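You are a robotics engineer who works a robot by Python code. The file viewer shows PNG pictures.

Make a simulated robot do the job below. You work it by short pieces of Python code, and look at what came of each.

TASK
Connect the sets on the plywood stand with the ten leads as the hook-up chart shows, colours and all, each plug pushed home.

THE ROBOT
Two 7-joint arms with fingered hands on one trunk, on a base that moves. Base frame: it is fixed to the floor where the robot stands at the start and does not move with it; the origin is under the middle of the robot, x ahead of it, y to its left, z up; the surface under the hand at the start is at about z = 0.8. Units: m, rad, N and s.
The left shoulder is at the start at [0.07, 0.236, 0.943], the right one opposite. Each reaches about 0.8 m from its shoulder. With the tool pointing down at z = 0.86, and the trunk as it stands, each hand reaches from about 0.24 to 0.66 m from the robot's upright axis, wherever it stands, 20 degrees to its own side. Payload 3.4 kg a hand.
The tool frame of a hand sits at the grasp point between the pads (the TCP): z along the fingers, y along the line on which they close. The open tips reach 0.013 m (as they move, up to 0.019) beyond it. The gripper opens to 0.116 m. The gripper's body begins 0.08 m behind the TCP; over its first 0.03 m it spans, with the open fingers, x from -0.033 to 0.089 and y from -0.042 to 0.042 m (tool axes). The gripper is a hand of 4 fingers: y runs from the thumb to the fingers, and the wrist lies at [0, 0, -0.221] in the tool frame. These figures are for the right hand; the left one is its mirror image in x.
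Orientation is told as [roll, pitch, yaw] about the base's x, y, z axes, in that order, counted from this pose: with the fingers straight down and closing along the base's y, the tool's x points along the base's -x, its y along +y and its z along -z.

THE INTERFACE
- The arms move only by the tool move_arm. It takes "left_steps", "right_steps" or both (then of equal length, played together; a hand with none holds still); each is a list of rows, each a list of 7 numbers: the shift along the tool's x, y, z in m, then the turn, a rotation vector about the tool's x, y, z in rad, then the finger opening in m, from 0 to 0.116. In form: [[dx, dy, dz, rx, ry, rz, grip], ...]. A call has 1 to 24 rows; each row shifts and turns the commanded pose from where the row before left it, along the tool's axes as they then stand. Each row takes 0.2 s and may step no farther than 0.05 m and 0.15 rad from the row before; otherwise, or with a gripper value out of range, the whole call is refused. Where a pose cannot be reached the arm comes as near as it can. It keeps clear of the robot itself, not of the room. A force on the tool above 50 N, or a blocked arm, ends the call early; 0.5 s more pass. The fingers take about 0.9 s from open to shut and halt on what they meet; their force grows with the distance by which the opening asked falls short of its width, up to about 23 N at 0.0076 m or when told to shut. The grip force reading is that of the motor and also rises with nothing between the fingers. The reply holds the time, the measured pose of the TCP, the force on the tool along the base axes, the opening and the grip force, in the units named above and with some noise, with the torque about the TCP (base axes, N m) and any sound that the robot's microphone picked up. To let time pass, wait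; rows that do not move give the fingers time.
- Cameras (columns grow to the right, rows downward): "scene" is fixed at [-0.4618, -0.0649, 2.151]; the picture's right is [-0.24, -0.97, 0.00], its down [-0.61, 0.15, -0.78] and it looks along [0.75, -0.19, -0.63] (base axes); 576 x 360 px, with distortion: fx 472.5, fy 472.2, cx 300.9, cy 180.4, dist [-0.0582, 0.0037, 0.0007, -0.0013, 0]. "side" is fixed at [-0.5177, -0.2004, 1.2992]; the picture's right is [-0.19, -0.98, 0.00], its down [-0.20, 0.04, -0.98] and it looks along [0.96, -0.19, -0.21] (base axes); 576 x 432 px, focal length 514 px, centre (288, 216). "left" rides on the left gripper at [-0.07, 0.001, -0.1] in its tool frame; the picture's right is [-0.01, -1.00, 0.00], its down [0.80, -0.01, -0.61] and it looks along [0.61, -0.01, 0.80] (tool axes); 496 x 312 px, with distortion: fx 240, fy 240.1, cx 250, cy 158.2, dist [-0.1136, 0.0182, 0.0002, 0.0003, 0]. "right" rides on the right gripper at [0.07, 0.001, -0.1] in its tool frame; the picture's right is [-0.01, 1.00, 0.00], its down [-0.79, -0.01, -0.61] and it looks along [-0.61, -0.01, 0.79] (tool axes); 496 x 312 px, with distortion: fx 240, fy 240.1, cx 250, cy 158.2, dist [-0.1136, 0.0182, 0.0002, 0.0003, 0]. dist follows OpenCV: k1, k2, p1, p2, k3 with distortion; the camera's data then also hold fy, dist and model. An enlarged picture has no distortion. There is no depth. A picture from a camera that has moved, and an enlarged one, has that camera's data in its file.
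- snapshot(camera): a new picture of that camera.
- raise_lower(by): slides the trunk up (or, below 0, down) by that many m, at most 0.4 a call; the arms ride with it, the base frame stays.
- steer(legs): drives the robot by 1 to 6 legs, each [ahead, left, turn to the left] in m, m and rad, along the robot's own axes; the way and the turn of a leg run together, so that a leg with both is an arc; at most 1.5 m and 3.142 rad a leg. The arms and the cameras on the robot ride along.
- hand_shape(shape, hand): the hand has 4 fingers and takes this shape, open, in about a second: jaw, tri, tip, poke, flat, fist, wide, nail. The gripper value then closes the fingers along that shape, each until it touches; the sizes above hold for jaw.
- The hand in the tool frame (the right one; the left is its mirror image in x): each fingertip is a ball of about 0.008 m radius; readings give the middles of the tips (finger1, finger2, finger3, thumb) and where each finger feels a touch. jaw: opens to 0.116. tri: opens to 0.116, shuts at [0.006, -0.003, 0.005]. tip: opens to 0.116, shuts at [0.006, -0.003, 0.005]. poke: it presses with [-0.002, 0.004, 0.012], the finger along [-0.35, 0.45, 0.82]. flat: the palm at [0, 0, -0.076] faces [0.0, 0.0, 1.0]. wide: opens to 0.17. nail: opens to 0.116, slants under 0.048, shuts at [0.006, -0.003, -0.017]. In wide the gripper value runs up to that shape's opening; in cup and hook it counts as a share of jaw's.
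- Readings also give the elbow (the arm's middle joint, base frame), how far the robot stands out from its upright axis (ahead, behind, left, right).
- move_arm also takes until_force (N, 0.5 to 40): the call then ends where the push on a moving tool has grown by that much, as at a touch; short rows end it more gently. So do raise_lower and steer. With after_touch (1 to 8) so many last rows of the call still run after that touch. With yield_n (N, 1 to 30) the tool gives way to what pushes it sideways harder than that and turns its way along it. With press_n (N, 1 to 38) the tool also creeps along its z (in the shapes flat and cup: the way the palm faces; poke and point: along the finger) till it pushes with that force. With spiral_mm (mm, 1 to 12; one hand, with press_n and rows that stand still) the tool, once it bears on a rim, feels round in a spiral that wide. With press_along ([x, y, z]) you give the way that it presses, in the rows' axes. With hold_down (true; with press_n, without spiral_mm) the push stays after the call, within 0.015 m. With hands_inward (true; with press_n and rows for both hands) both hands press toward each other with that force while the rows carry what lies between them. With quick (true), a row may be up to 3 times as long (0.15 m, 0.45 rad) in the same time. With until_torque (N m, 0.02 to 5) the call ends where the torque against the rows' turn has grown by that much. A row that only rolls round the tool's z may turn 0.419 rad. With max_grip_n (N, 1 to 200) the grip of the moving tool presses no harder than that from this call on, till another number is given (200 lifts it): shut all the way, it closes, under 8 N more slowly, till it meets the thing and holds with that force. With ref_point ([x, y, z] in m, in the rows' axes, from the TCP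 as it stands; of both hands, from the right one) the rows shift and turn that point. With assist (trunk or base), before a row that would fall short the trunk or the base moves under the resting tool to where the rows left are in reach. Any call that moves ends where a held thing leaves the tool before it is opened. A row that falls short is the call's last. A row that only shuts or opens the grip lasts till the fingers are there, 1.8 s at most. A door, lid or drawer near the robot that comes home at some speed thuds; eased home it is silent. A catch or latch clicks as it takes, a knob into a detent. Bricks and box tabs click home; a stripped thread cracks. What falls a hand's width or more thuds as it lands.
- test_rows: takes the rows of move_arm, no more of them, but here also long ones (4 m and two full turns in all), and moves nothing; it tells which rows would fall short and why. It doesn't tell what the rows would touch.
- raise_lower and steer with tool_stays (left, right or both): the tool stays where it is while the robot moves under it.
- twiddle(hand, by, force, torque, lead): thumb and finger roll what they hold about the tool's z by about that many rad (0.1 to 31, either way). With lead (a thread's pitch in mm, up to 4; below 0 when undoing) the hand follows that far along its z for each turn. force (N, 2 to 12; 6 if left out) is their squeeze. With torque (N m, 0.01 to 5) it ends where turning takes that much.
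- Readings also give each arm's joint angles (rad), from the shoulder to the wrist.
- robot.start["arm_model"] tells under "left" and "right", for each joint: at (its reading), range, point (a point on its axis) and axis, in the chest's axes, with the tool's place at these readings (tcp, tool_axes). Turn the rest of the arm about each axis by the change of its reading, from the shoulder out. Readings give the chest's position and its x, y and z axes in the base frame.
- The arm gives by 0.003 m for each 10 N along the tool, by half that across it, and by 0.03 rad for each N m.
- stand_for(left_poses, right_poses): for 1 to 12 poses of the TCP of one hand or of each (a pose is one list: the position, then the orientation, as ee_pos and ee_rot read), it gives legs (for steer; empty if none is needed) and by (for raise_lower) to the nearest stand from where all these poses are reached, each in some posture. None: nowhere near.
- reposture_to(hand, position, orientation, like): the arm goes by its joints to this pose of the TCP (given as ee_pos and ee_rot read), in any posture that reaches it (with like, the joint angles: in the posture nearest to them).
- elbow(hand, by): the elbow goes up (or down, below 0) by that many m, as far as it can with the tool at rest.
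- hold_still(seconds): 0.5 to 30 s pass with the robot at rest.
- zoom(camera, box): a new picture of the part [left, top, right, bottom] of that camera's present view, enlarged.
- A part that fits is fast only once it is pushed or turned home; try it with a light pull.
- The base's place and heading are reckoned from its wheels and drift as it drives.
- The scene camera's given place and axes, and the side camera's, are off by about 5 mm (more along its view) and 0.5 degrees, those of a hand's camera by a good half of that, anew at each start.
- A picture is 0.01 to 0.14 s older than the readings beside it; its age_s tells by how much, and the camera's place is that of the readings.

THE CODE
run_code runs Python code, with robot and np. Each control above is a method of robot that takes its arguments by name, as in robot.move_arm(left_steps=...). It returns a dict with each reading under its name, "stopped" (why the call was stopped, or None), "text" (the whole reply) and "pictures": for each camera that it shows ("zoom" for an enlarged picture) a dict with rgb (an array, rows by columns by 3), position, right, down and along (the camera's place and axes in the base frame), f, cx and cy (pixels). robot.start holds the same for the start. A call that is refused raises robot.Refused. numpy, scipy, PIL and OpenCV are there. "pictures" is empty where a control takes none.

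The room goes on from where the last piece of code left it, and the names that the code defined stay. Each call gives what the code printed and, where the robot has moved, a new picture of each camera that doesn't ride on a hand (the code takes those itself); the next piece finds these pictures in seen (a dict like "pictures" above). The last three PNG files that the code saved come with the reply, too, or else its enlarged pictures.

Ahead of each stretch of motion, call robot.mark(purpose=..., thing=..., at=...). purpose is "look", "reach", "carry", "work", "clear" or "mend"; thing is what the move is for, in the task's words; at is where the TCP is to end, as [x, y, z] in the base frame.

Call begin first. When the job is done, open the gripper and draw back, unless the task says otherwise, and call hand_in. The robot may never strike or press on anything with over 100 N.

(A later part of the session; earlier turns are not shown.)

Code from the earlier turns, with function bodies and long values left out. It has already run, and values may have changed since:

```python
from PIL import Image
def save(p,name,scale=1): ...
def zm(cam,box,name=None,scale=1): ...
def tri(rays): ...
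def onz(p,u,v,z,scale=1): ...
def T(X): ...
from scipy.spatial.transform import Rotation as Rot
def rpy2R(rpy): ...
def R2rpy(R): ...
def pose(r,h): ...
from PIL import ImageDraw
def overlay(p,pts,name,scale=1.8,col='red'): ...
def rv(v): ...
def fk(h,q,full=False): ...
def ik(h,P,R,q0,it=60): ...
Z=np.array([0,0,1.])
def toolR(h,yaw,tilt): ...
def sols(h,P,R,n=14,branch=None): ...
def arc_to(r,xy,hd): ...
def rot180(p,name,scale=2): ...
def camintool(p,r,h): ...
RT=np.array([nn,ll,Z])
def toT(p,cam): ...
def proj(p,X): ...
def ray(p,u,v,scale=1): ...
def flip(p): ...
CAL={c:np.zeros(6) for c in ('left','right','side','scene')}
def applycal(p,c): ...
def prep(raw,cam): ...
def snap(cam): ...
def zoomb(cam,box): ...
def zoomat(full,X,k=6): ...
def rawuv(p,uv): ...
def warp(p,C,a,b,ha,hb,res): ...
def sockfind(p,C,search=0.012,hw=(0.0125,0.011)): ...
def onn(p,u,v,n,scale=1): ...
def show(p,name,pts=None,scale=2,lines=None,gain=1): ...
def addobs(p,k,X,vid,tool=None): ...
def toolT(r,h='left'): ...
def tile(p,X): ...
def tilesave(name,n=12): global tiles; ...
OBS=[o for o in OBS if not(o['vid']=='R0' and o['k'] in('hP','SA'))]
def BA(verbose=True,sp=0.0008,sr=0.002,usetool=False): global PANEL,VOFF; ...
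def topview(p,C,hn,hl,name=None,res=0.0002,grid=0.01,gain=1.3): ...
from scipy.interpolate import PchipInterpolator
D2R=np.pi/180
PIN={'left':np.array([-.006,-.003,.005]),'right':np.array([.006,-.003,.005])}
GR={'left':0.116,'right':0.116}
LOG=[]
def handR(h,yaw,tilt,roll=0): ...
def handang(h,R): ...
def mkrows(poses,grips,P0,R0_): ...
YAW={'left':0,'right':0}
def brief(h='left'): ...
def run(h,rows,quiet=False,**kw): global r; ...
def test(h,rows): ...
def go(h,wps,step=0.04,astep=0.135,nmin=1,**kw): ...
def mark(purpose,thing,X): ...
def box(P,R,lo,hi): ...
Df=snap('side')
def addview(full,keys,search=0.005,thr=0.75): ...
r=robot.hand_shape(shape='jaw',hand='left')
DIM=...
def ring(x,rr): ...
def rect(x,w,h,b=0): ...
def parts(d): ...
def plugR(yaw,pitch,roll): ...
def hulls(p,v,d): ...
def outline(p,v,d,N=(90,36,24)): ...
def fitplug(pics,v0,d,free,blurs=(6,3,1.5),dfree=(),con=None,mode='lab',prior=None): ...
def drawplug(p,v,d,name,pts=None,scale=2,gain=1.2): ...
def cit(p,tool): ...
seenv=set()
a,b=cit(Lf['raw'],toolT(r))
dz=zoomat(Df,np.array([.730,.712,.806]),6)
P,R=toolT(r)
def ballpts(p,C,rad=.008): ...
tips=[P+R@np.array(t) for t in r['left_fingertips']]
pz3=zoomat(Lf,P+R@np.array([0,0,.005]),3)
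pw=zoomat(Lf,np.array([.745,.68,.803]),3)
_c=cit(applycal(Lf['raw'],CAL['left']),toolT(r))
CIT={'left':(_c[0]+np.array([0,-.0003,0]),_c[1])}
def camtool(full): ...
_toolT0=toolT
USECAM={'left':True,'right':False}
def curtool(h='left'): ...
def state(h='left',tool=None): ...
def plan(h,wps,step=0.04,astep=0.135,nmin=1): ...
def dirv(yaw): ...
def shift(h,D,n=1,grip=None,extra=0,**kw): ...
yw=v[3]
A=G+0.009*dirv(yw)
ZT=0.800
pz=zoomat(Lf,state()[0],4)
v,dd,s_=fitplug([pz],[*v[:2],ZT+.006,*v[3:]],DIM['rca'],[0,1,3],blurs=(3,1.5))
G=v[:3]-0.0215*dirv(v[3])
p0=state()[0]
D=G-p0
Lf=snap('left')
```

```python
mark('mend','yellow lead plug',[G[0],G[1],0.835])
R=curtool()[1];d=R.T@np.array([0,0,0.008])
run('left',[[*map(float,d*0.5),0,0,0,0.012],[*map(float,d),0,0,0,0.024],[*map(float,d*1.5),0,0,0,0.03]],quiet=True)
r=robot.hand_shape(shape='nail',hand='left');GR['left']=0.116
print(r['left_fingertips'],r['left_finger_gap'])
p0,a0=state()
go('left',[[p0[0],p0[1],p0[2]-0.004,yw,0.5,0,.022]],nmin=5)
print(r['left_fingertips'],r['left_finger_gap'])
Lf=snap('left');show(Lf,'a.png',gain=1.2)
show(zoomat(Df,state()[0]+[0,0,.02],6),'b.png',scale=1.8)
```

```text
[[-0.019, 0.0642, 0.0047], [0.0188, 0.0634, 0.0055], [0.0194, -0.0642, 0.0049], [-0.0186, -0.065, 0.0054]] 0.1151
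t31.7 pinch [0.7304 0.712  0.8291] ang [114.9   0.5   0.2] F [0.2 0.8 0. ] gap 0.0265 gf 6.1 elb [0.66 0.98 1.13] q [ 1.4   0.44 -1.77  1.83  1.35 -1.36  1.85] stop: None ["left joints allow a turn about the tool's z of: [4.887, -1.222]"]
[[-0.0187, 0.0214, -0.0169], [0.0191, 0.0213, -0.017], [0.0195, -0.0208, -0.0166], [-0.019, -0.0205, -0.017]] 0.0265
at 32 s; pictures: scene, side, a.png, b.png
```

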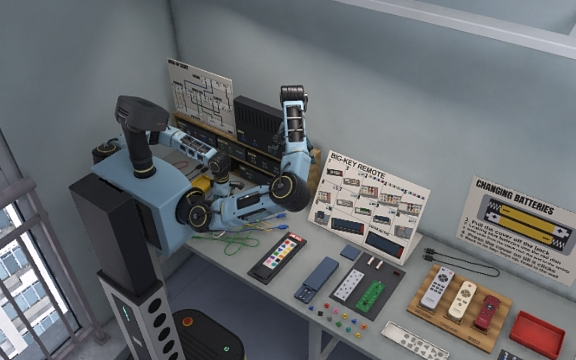

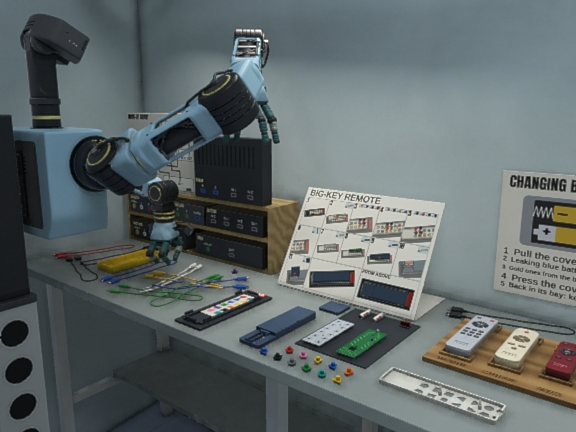

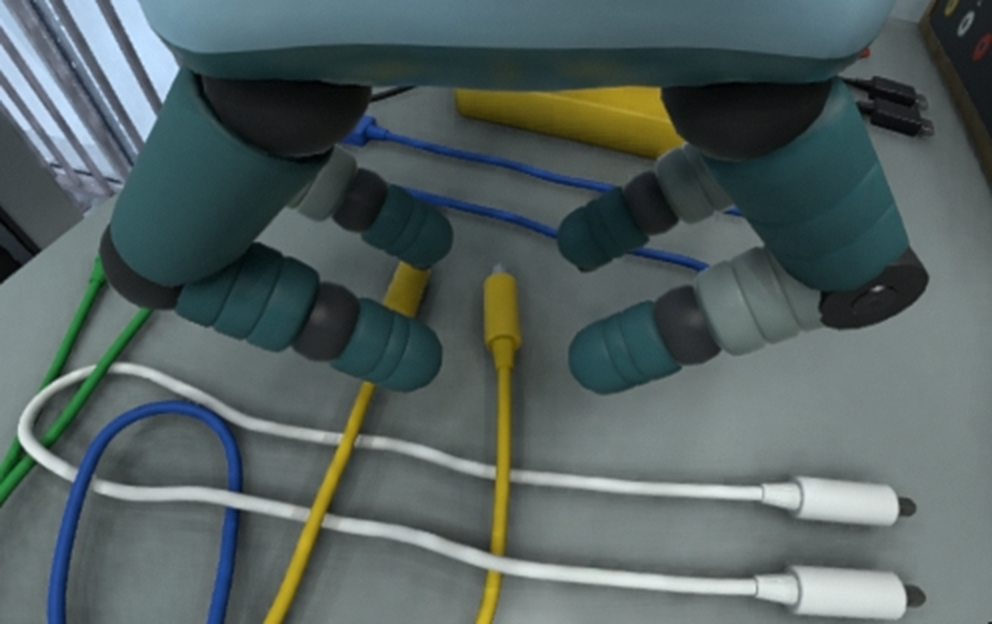

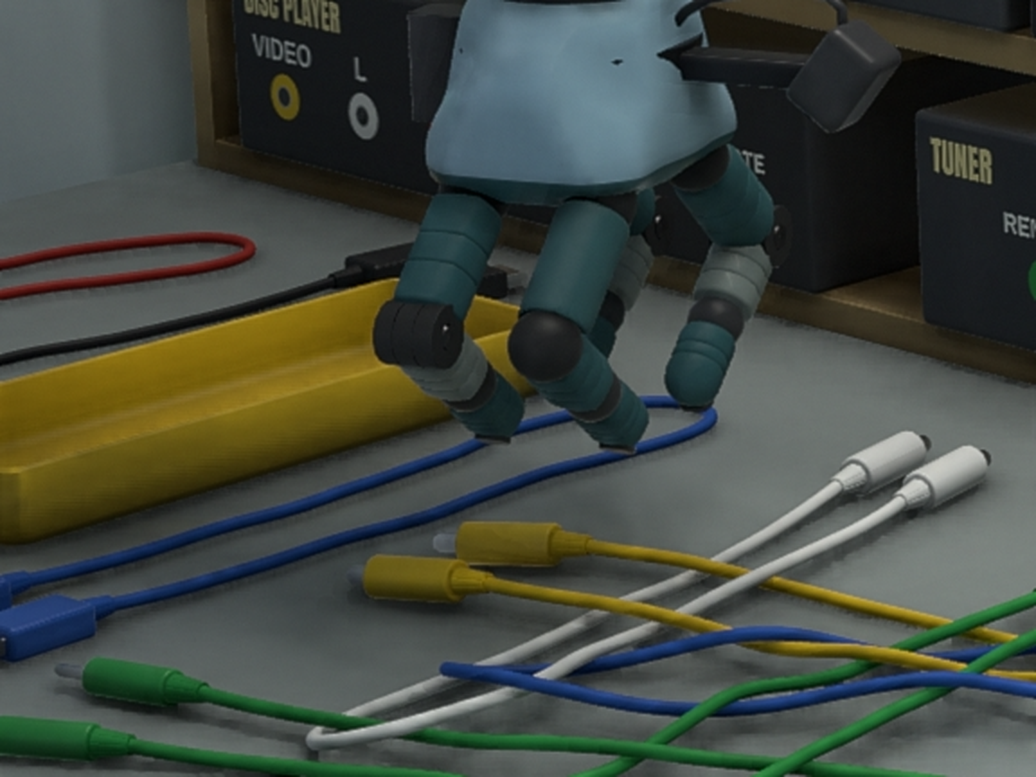

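```python
PIN['left']=np.array([.019,0,-.017]);PIN['right']=np.array([-.019,0,-.017])
pz=zoomat(Lf,v[:3]-0.012*dirv(yw),4)
v,dd,s_=fitplug([pz],v,DIM['rca'],[0,1,3],blurs=(3,1.5));print(v)
yw=v[3];G=v[:3]-0.021*dirv(yw)
mark('reach','yellow lead plug',[G[0],G[1],ZT-.008])
go('left',[[G[0],G[1],ZT+0.0135,yw,0.5,0,.020]],step=0.015)
print(r['left_fingertips'],r.get('left_touch'))
shift('left',[0,0,0],n=3,press_n=3)
print(r['left_fingertips'],r.get('left_touch'))
Lf=snap('left');show(zoomat(Lf,state()[0]-0.015*dirv(yw),2.5),'a.png',gain=1.4)
show(zoomat(Df,state()[0],6),'b.png',scale=1.8)
```

```text
[  0.7206   0.7308   0.806  117.1338   0.       0.    ]
t33.1 pinch [0.7303 0.7121 0.8134] ang [117.1   0.1  -0.1] F [0.5 0.5 0.1] gap 0.0207 gf 0.0 elb [0.66 0.98 1.11] q [ 1.33  0.41 -1.81  1.78  1.28 -1.3   1.88] stop: None ["left joints allow a turn about the tool's z of: [4.887, -1.222]"]
[[-0.0188, 0.0181, -0.0184], [0.0188, 0.0185, -0.0179], [0.019, -0.0175, -0.0168], [-0.0183, -0.0181, -0.0181]] None
t34.1 pinch [0.7306 0.7126 0.8121] ang [117.    0.2  -0.2] F [ 0.2 -0.2 -0.9] gap 0.0207 gf 0.0 elb [0.66 0.98 1.11] q [ 1.33  0.41 -1.81  1.77  1.27 -1.3   1.88] stop: None ["left joints allow a turn about the tool's z of: [4.887, -1.222]", 'left_mean force: [0.16, -0.09, -0.23]']
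[[-0.0188, 0.0181, -0.0184], [0.0188, 0.0185, -0.0179], [0.019, -0.0175, -0.0168], [-0.0183, -0.0181, -0.0181]] None
at 34 s; pictures: scene, side, a.png, b.png
```

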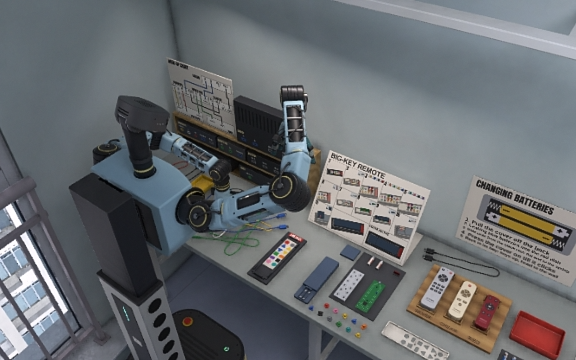

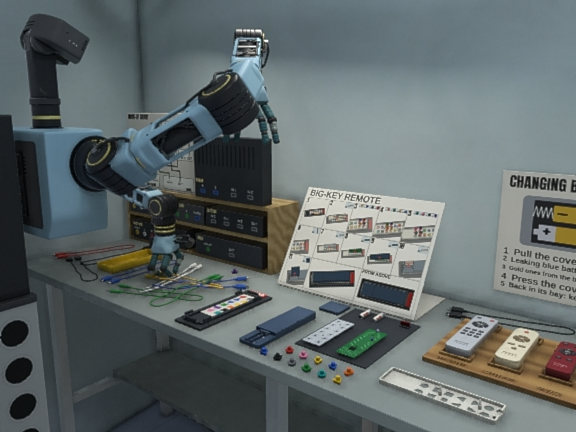

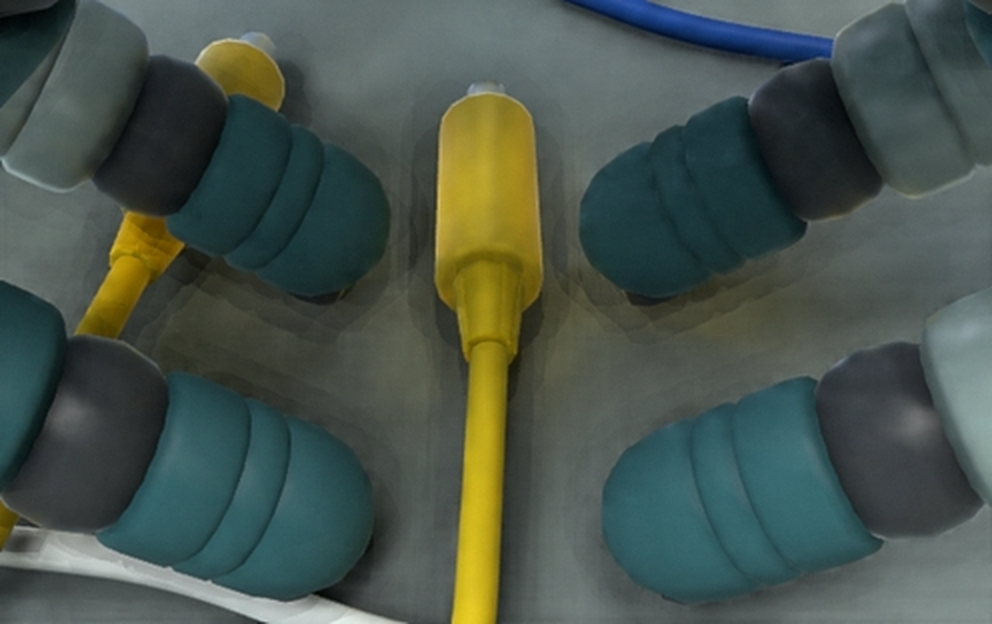

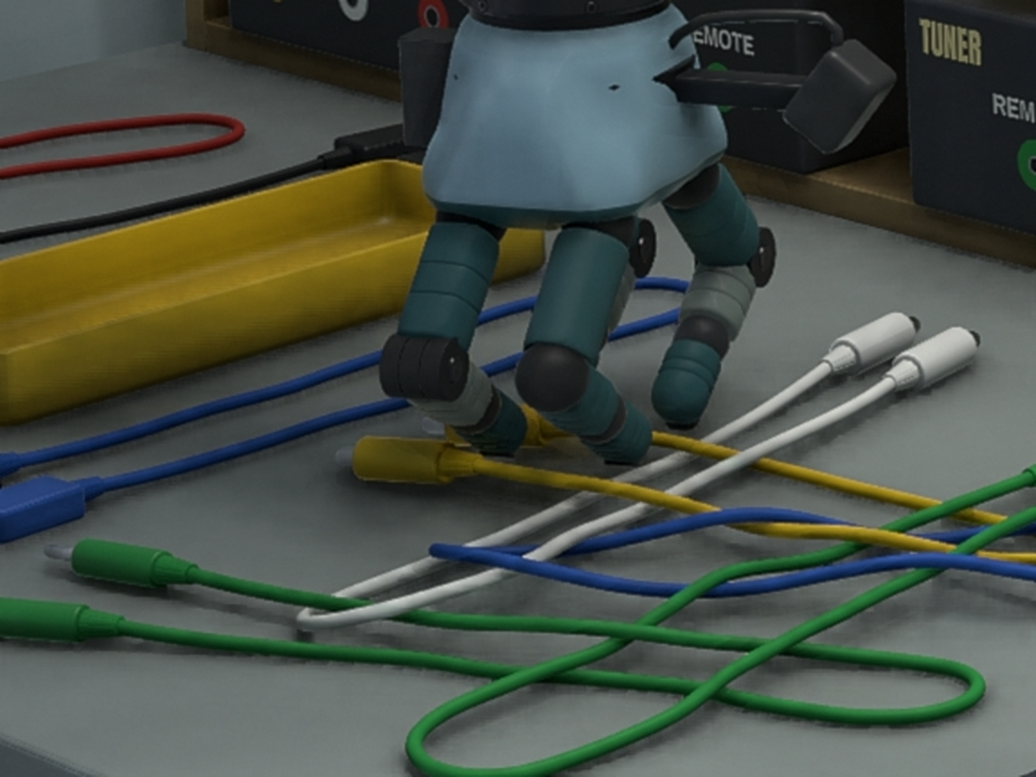

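```python
shift('left',[0,0,-0.008],n=6,until_force=3)
print(r['left_fingertips'],r.get('left_touch'))
shift('left',[0,0,0],n=1,grip=0.0,press_n=3,max_grip_n=5)
print(r['left_fingertips'],r.get('left_touch'))
Lf=snap('left');show(zoomat(Lf,state()[0]-0.015*dirv(yw),2.5),'a.png',gain=1.4)
show(zoomat(Df,state()[0],6),'b.png',scale=1.8)
```

```text
t35.4 pinch [0.73   0.7117 0.8085] ang [116.9  -0.1  -0.2] F [-0.7  0.3  3.6] gap 0.0205 gf 0.1 elb [0.66 0.97 1.1 ] q [ 1.32  0.41 -1.81  1.77  1.27 -1.29  1.88] stop: stopped in row 4 (left hand): the force on the tool changed by as much as was asked; the commanded pose now lies on the row's line, as far along as the tool got ["left joints allow a turn about the tool's z of: [4.887, -1.222]", "stopped in row 4 (left hand): the force on the tool changed by as much as was asked; the commanded pose now lies on the row's line, as far along as the tool got"]
[[-0.0188, 0.0181, -0.0184], [0.0188, 0.0185, -0.0179], [0.019, -0.0175, -0.0168], [-0.0183, -0.0181, -0.0181]] None
t38.4 pinch [0.7312 0.7124 0.8093] ang [117.    0.3  -0.1] F [0.6 0.  3.8] gap 0.0065 gf 5.6 elb [0.66 0.97 1.11] q [ 1.32  0.41 -1.81  1.76  1.27 -1.3   1.87] stop: None ["left joints allow a turn about the tool's z of: [4.887, -1.222]", 'left_touch: [-, [0.019, 0.0054, -0.0154], [0.0176, -0.0062, -0.0159], -]']
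[[-0.0194, -0.0003, -0.0186], [0.0195, 0.0104, -0.018], [0.0194, -0.0101, -0.0182], [-0.0198, -0.014, -0.0191]] [None, [0.019, 0.0054, -0.0154], [0.0176, -0.0062, -0.0159], None]
at 38 s; pictures: scene, side, a.png, b.png
```

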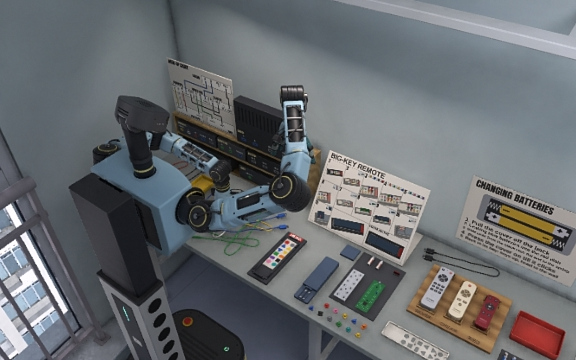

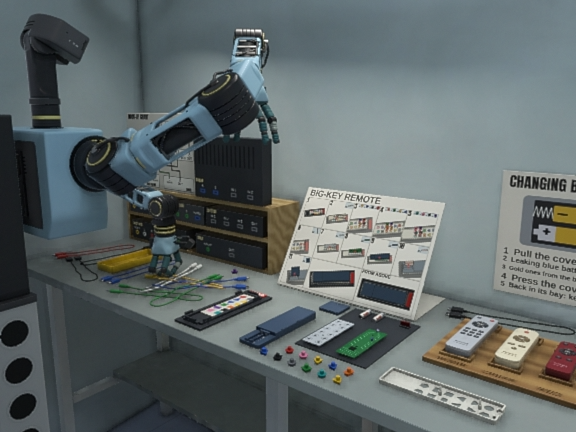

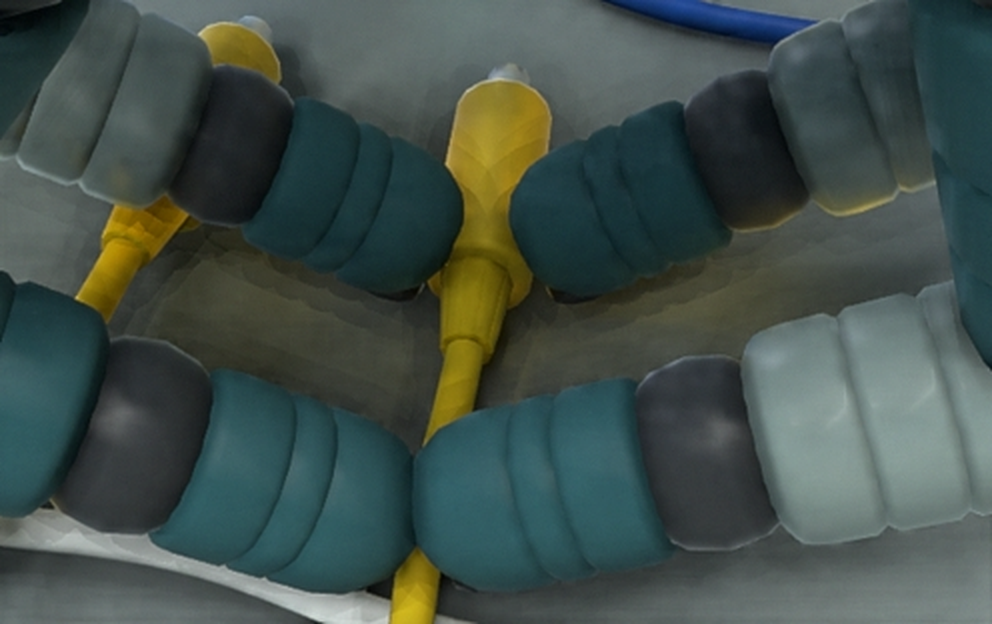

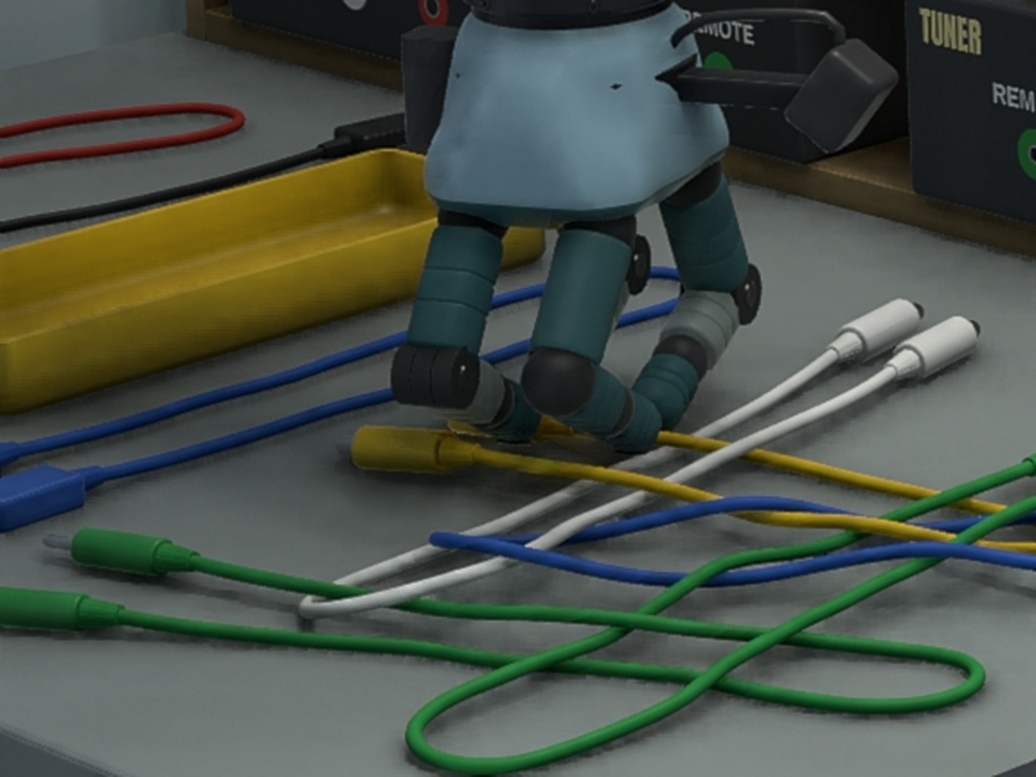

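```python
mark('carry','yellow lead plug',[G[0],G[1],0.83])
shift('left',[0,0,0.024],n=3)
print(r['left_fingertips'],r.get('left_touch'))
Lf=snap('left');show(zoomat(Lf,state()[0]-0.012*dirv(yw),2.5),'a.png',gain=1.4)
show(zoomat(Df,state()[0],6),'b.png',scale=1.8)
```

```text
t39.3 pinch [0.7306 0.7123 0.8176] ang [117.    0.3  -0.2] F [0.2 0.1 1.3] gap 0.0044 gf 5.6 elb [0.66 0.97 1.11] q [ 1.33  0.42 -1.79  1.77  1.28 -1.32  1.87] stop: stopped in row 3 (left hand): the held thing left the tool; the commanded pose is now the measured one ["left joints allow a turn about the tool's z of: [4.887, -1.222]", 'stopped in row 3 (left hand): the held thing left the tool; the commanded pose is now the measured one']
[[-0.0187, 0.0016, -0.0198], [0.0186, 0.0067, -0.0197], [0.0185, -0.0067, -0.0193], [-0.0191, -0.013, -0.0192]] None
at 40 s; pictures: scene, side, a.png, b.png
```

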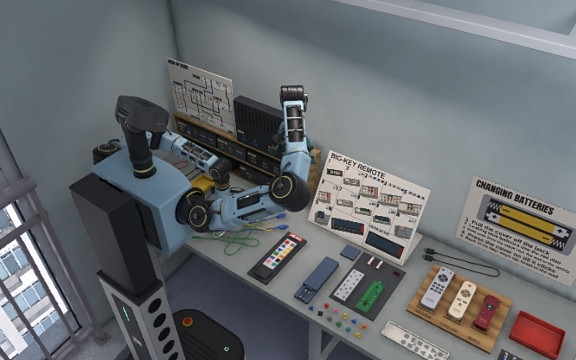

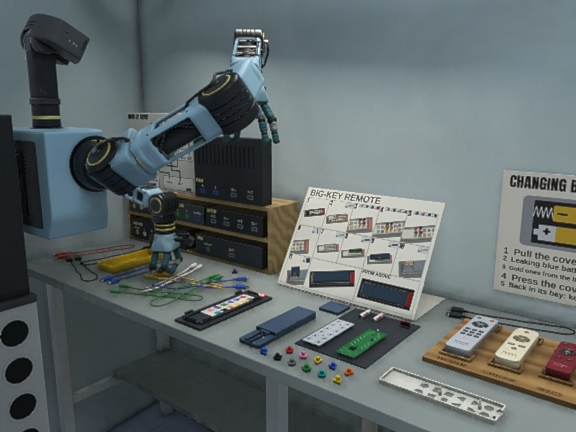

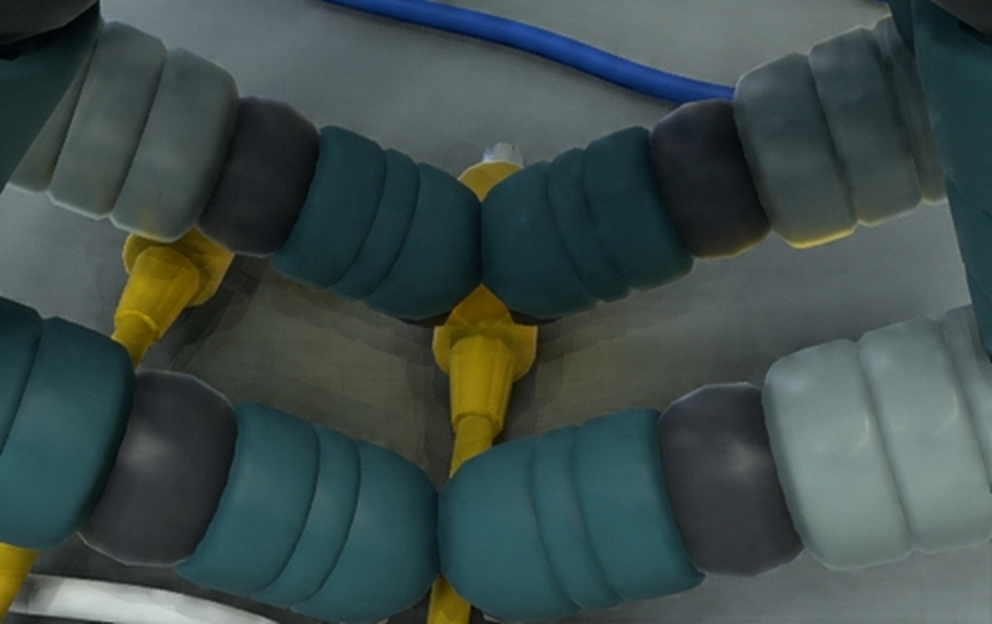

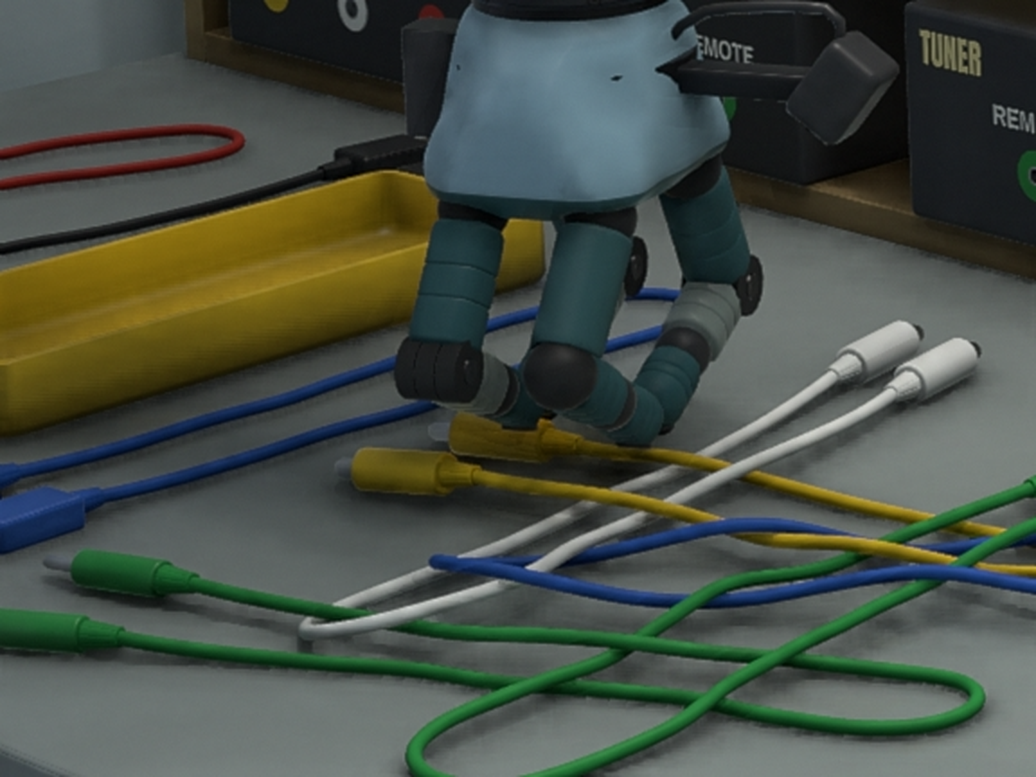

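```python
P,R=camtool(Lf)
def planeview(p,x,name,yr=.075,z0=-.03,zr=.035,res=0.00015):
    C=P+R@np.array([x,0,z0]);im=warp(p,C,R[:,1],R[:,2],yr,zr,res);im=Image.fromarray(np.clip(im*1.6,0,255).astype(np.uint8));d=ImageDraw.Draw(im);W,H=im.size
    for y in np.arange(-.07,.071,.01):
        u=W/2+y/res;d.text((u-8,0),'%d'%round(y*1000),fill='red')
        for z in np.arange(-.06,.011,.01):
            w=H/2+(z-z0)/res;d.line([u-2,w,u+2,w],fill='red');d.line([u,w-2,u,w+2],fill='red');d.text((0,w-5),'%d'%round(z*1000),fill='red')
    im.save(name)
pz=zoomat(Lf,P+R@np.array([0,0,-.03]),1.3)
planeview(pz,.019,'a.png')
pz=zoomat(Lf,P+R@np.array([.019,0,-.012]),6);show(pz,'b.png',gain=2.2)
dz=zoomat(Df,state()[0],6);H_,W_=dz['rgb'].shape[:2]
Image.fromarray(np.clip(dz['rgb'][150:290,180:400]*1.8,0,255).astype(np.uint8)).resize((1100,700),Image.LANCZOS).save('c.png')
```

```text
at 40 s; pictures: a.png, b.png, c.png
```

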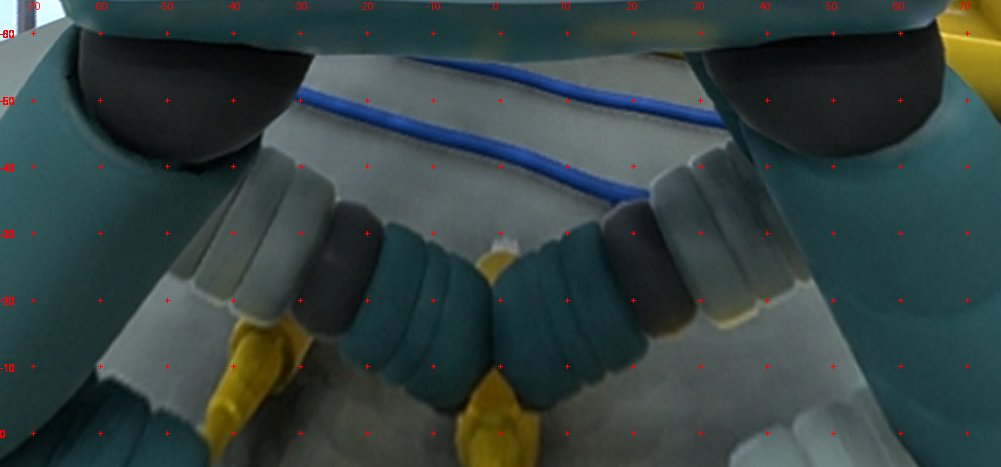

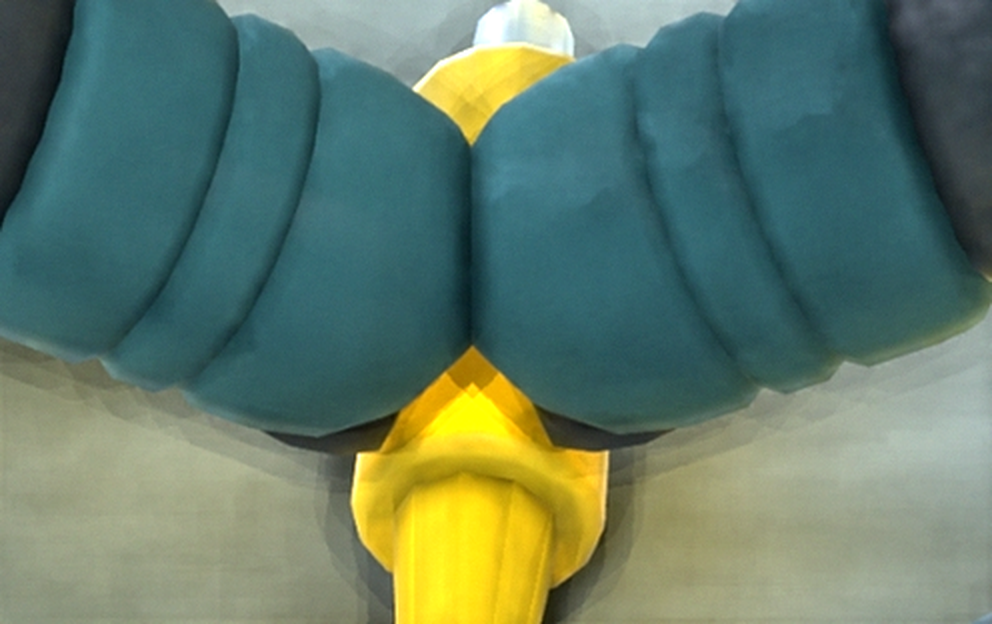

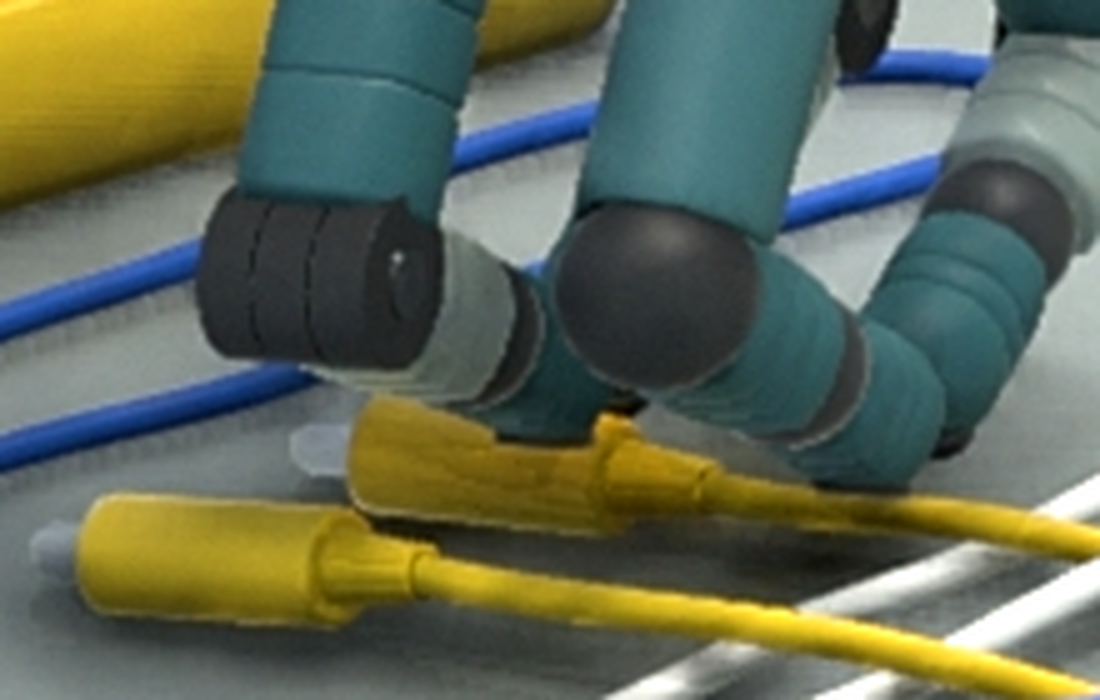

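```python
pz=zoomat(Lf,state()[0]-[0,0,.012],3)
v1,_,s_=fitplug([pz,dz],[*v[:2],.805,113,0,0],DIM['rca'],[0,1,2,3,4],blurs=(4,2,1.2));print(v1,s_)
v2,_,s_=fitplug([pz,dz],[.689,.726,.805,108,0,0],DIM['rca'],[0,1,2,3,4],blurs=(6,4,2,1.2));print(v2,s_)
drawplug(pz,[v1,v2],DIM['rca'],'a.png',gain=1.5)
im=drawplug(dz,[v1,v2],DIM['rca'],None,scale=4,gain=1.6);im.crop((700,600,1600,1160)).save('b.png')
print(state(),state('left',_toolT0(r)))
for t in LOG[-5:]: print([l for l in t.split('\n') if l.startswith(('t:','left_ee_pos','left_finger','left_touch','left_wrist','left_grip'))])
```

```text
[  0.7227   0.7292   0.8047 113.8442  -0.6314   0.    ] 443.9837037303308
[  0.6907   0.7273   0.8031 109.6817  -3.3564   0.    ] 437.8248575290458
(array([0.7306, 0.7121, 0.818 ]), array([117.0503,   0.2586,  -0.1989])) (array([0.7307, 0.7114, 0.818 ]), array([117.1572,   0.4011,  -0.0573]))
['t: 33.1', 'left_ee_pos: [1.0053, -0.1092, 0.7972]', 'left_wrist_force: [0.7, 0.0, 0.1]', 'left_wrist_torque: [0.0, 0.0, -0.01]', 'left_finger_gap: 0.0207', 'left_gripper_force: 0.0', 'left_fingertips: [[-0.0188, 0.0181, -0.0184], [0.0188, 0.0185, -0.0179], [0.019, -0.0175, -0.0168], [-0.0183, -0.0181, -0.0181]]']
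['t: 34.1', 'left_ee_pos: [1.008, -0.109, 0.7962]', 'left_wrist_force: [0.0, -0.3, -0.9]', 'left_wrist_torque: [0.0, 0.02, 0.03]', 'left_finger_gap: 0.0207', 'left_gripper_force: 0.0', 'left_fingertips: [[-0.0188, 0.0181, -0.0184], [0.0188, 0.0185, -0.0179], [0.019, -0.0175, -0.0168], [-0.0183, -0.0181, -0.0181]]']
['t: 35.4', 'left_ee_pos: [1.0075, -0.1096, 0.7938]', 'left_wrist_force: [-0.2, 0.7, 3.6]', 'left_wrist_torque: [-0.05, 0.06, 0.0]', 'left_finger_gap: 0.0205', 'left_gripper_force: 0.1', 'left_fingertips: [[-0.0188, 0.0181, -0.0184], [0.0188, 0.0185, -0.0179], [0.019, -0.0175, -0.0168], [-0.0183, -0.0181, -0.0181]]']
['t: 38.4', 'left_ee_pos: [1.0085, -0.1094, 0.7929]', 'left_wrist_force: [0.4, -0.4, 3.8]', 'left_wrist_torque: [0.06, -0.02, -0.04]', 'left_finger_gap: 0.0065', 'left_gripper_force: 5.6', 'left_fingertips: [[-0.0194, -0.0003, -0.0186], [0.0195, 0.0104, -0.018], [0.0194, -0.0101, -0.0182], [-0.0198, -0.014, -0.0191]]', 'left_touch: [-, [0.019, 0.0054, -0.0154], [0.0176, -0.0062, -0.0159], -]']
['t: 39.3', 'left_ee_pos: [1.0085, -0.1093, 0.8009]', 'left_wrist_force: [0.2, -0.1, 1.3]', 'left_wrist_torque: [-0.01, 0.01, 0.03]', 'left_finger_gap: 0.0044', 'left_gripper_force: 5.6', 'left_fingertips: [[-0.0187, 0.0016, -0.0198], [0.0186, 0.0067, -0.0197], [0.0185, -0.0067, -0.0193], [-0.0191, -0.013, -0.0192]]']
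at 40 s; pictures: a.png, b.png
```

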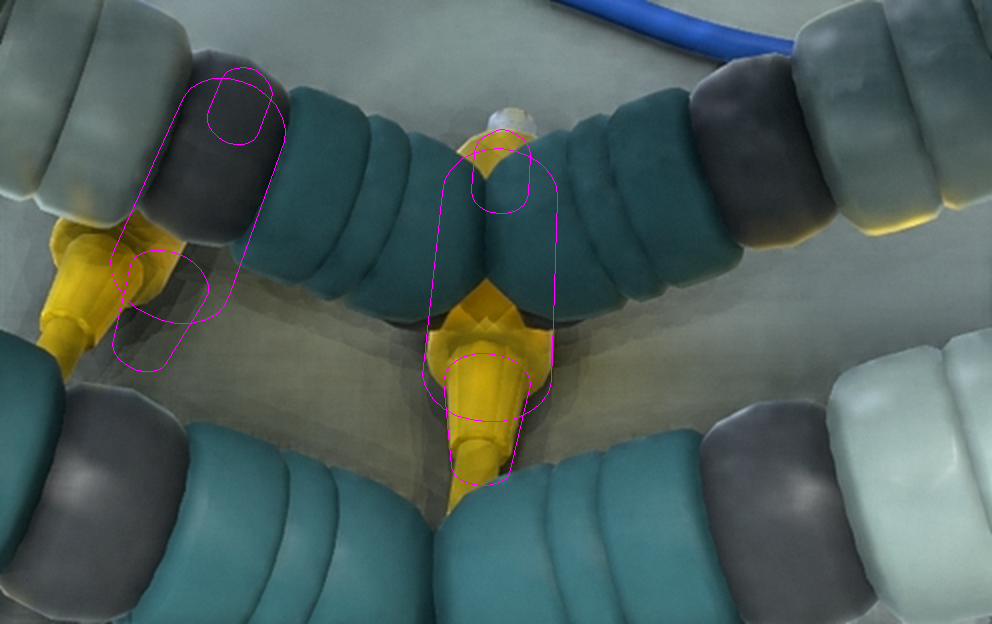

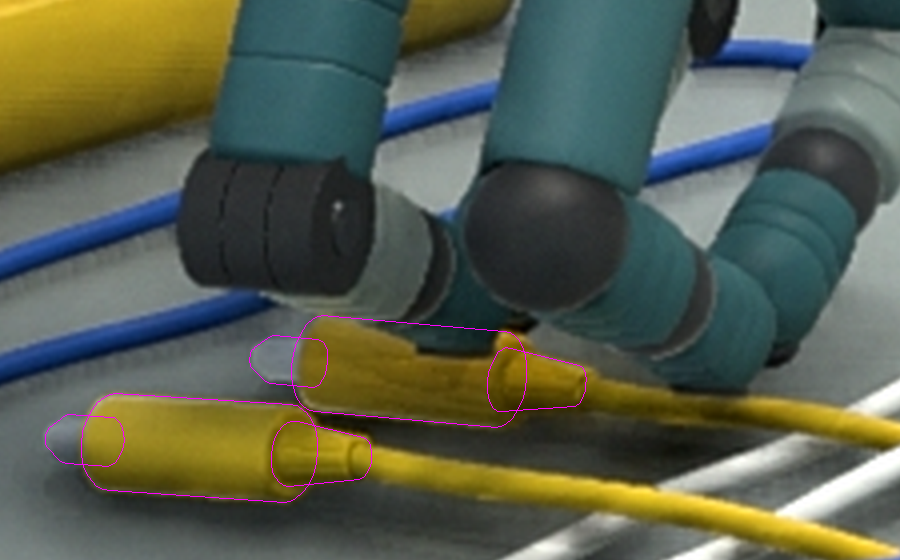

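```python
mark('mend','yellow lead plug',[G[0],G[1],ZT+.009])
R=curtool()[1];d=R.T@np.array([0,0,0.015])
run('left',[[*map(float,d*0.6),0,0,0,0.012],[*map(float,d),0,0,0,0.024],[*map(float,d),0,0,0,0.03]],quiet=True,max_grip_n=10)
r=robot.hand_shape(shape='jaw',hand='left');GR['left']=0.116
PIN['left']=np.array([.019,0,.005]);PIN['right']=np.array([-.019,0,.005])
ZT=0.799
Lf=snap('left');pz=zoomat(Lf,v[:3]-0.012*dirv(yw),4)
v,dd,s_=fitplug([pz],[.722,.731,ZT+.006,113,0,0],DIM['rca'],[0,1,3],blurs=(5,3,1.5));print(v,s_)
yw=v[3];G=v[:3]-0.021*dirv(yw);A=G+0.004*dirv(yw)
drawplug(pz,v,dd,'a.png')
go('left',[[A[0],A[1],ZT+0.024,yw,0,0,.022],[A[0],A[1],ZT+0.0125,yw,0,0,.02]],nmin=5)
Lf=snap('left');show(zoomat(Lf,state()[0]-0.02*dirv(yw),2.5),'b.png',gain=1.4)
```

```text
[  0.7225   0.7319   0.805  112.9604   0.       0.    ] 376.7824687990175
t43.7 pinch [0.7286 0.7147 0.8113] ang [112.8   0.   -0.1] F [-0.4 -0.2  0.4] gap 0.0222 gf 0.4 elb [0.66 0.98 1.12] q [ 1.37  0.44 -1.78  1.83  1.31 -1.34  1.82] stop: None ["left joints allow a turn about the tool's z of: [4.712, -1.222]"]
at 44 s; pictures: scene, side, a.png, b.png
```

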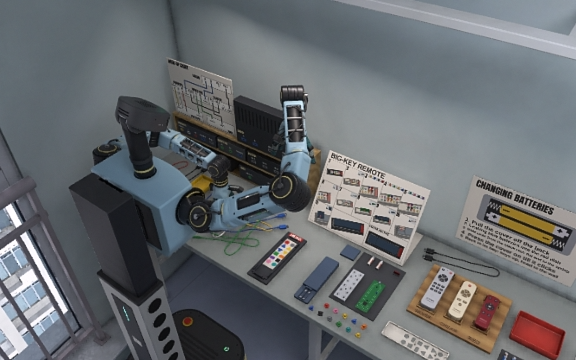

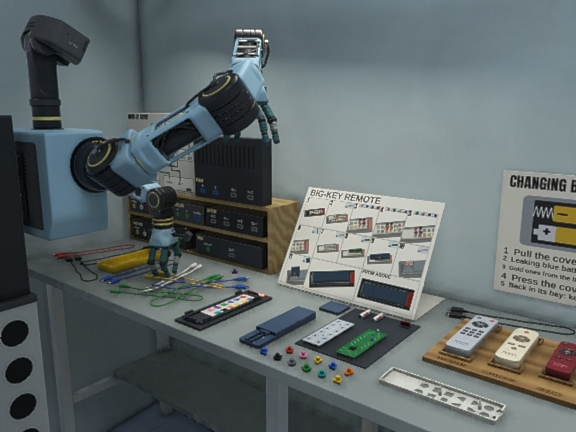

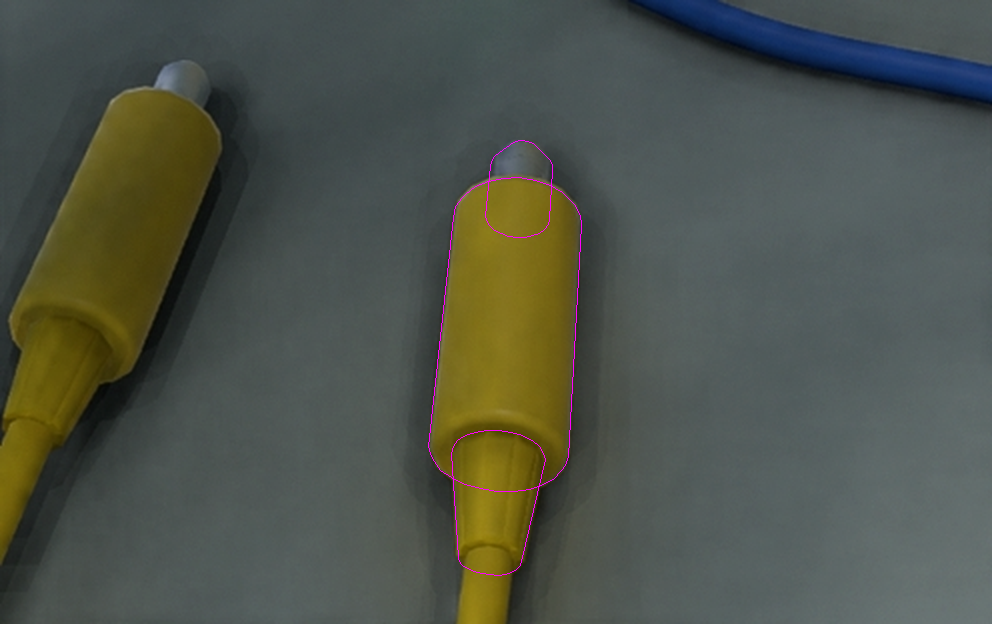

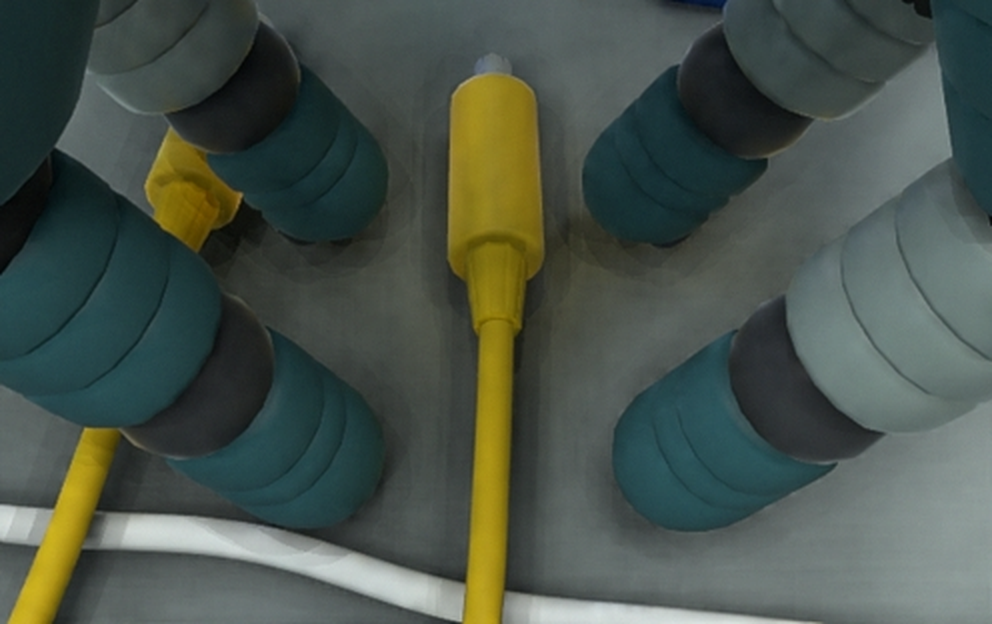

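```python
def tipsinfo(): print('   tips',r['left_fingertips'],'touch',r.get('left_touch'))
_brief0=brief
def brief(h='left'):
    p,a=state(h);el=RT@np.array(r[h+'_elbow']);mf=r.get(h+'_mean force')
    ex=[l for l in r['text'].split('\n') if not l.startswith(('t:','left','right','trunk','robot x','stands','chest','stopped in row'))]
    print('t%.1f'%r['t'],p,np.round(a,1),'F',np.round(RT@np.array(r[h+'_wrist_force']),1),'mean',np.round(RT@np.array(mf),1) if mf is not None else '','gap',r[h+'_finger_gap'],'gf',r[h+'_gripper_force'],'elb',np.round(el,2),'stop:',(r['stopped'] or '')[:90],ex)
pz=zoomat(Lf,v[:3]-0.012*dirv(yw),4)
v,dd,s_=fitplug([pz],v,DIM['rca'],[0,1,3],blurs=(3,1.5));print(v,s_)
G=v[:3]-0.020*dirv(v[3]);D=G-state()[0];D[2]=-0.001;print(D)
shift('left',D,n=1,quiet=True)
shift('left',[0,0,-0.008],n=5,until_force=6);tipsinfo()
shift('left',[0,0,0],n=1,grip=0.0,press_n=7,max_grip_n=10);tipsinfo()
Lf=snap('left');show(zoomat(Lf,state()[0]-0.015*dirv(yw),2.5),'a.png',gain=1.4)
def sidecrop(X,name,half=(110,70),k=5,gain=1.6):
    dz=zoomat(Df,X,6);u,w=proj(dz,X);im=Image.fromarray(np.clip(dz['rgb']*gain,0,255).astype(np.uint8))
    im.crop((int(u-half[0]),int(w-half[1]),int(u+half[0]),int(w+half[1]))).resize((half[0]*2*k,half[1]*2*k),Image.LANCZOS).save(name);return dz
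dz=sidecrop(state()[0],'b.png',k=4)
```

```text
[  0.7222   0.7309   0.805  113.0281   0.       0.    ] 427.478831700269
[ 0.0015 -0.0021 -0.001 ]
t45.8 [0.7311 0.7135 0.8094] [112.8  -0.1  -0.1] F [-0.   0.6  4. ] mean  gap 0.0202 gf 0.0 elb [0.66 0.98 1.11] stop: stopped in row 5 (left hand): the force on the tool changed by as much as was asked; the c []
   tips [[-0.0191, 0.0184, 0.0045], [0.0191, 0.0178, 0.0048], [0.0188, -0.0178, 0.0049], [-0.0193, -0.0175, 0.0053]] touch None
t49.2 [0.7315 0.7132 0.8082] [112.8   0.3  -0.3] F [-0.9  0.4  5.7] mean  gap 0.0092 gf 9.7 elb [0.66 0.98 1.12] stop:  []
   tips [[-0.0193, 0.0005, 0.0031], [0.0182, 0.0107, 0.0038], [0.0187, -0.0098, 0.0043], [-0.019, -0.0132, 0.0024]] touch [None, [0.0187, 0.0078, 0.0049], [0.018, -0.0048, 0.0063], None]
at 49 s; pictures: scene, side, a.png, b.png
```

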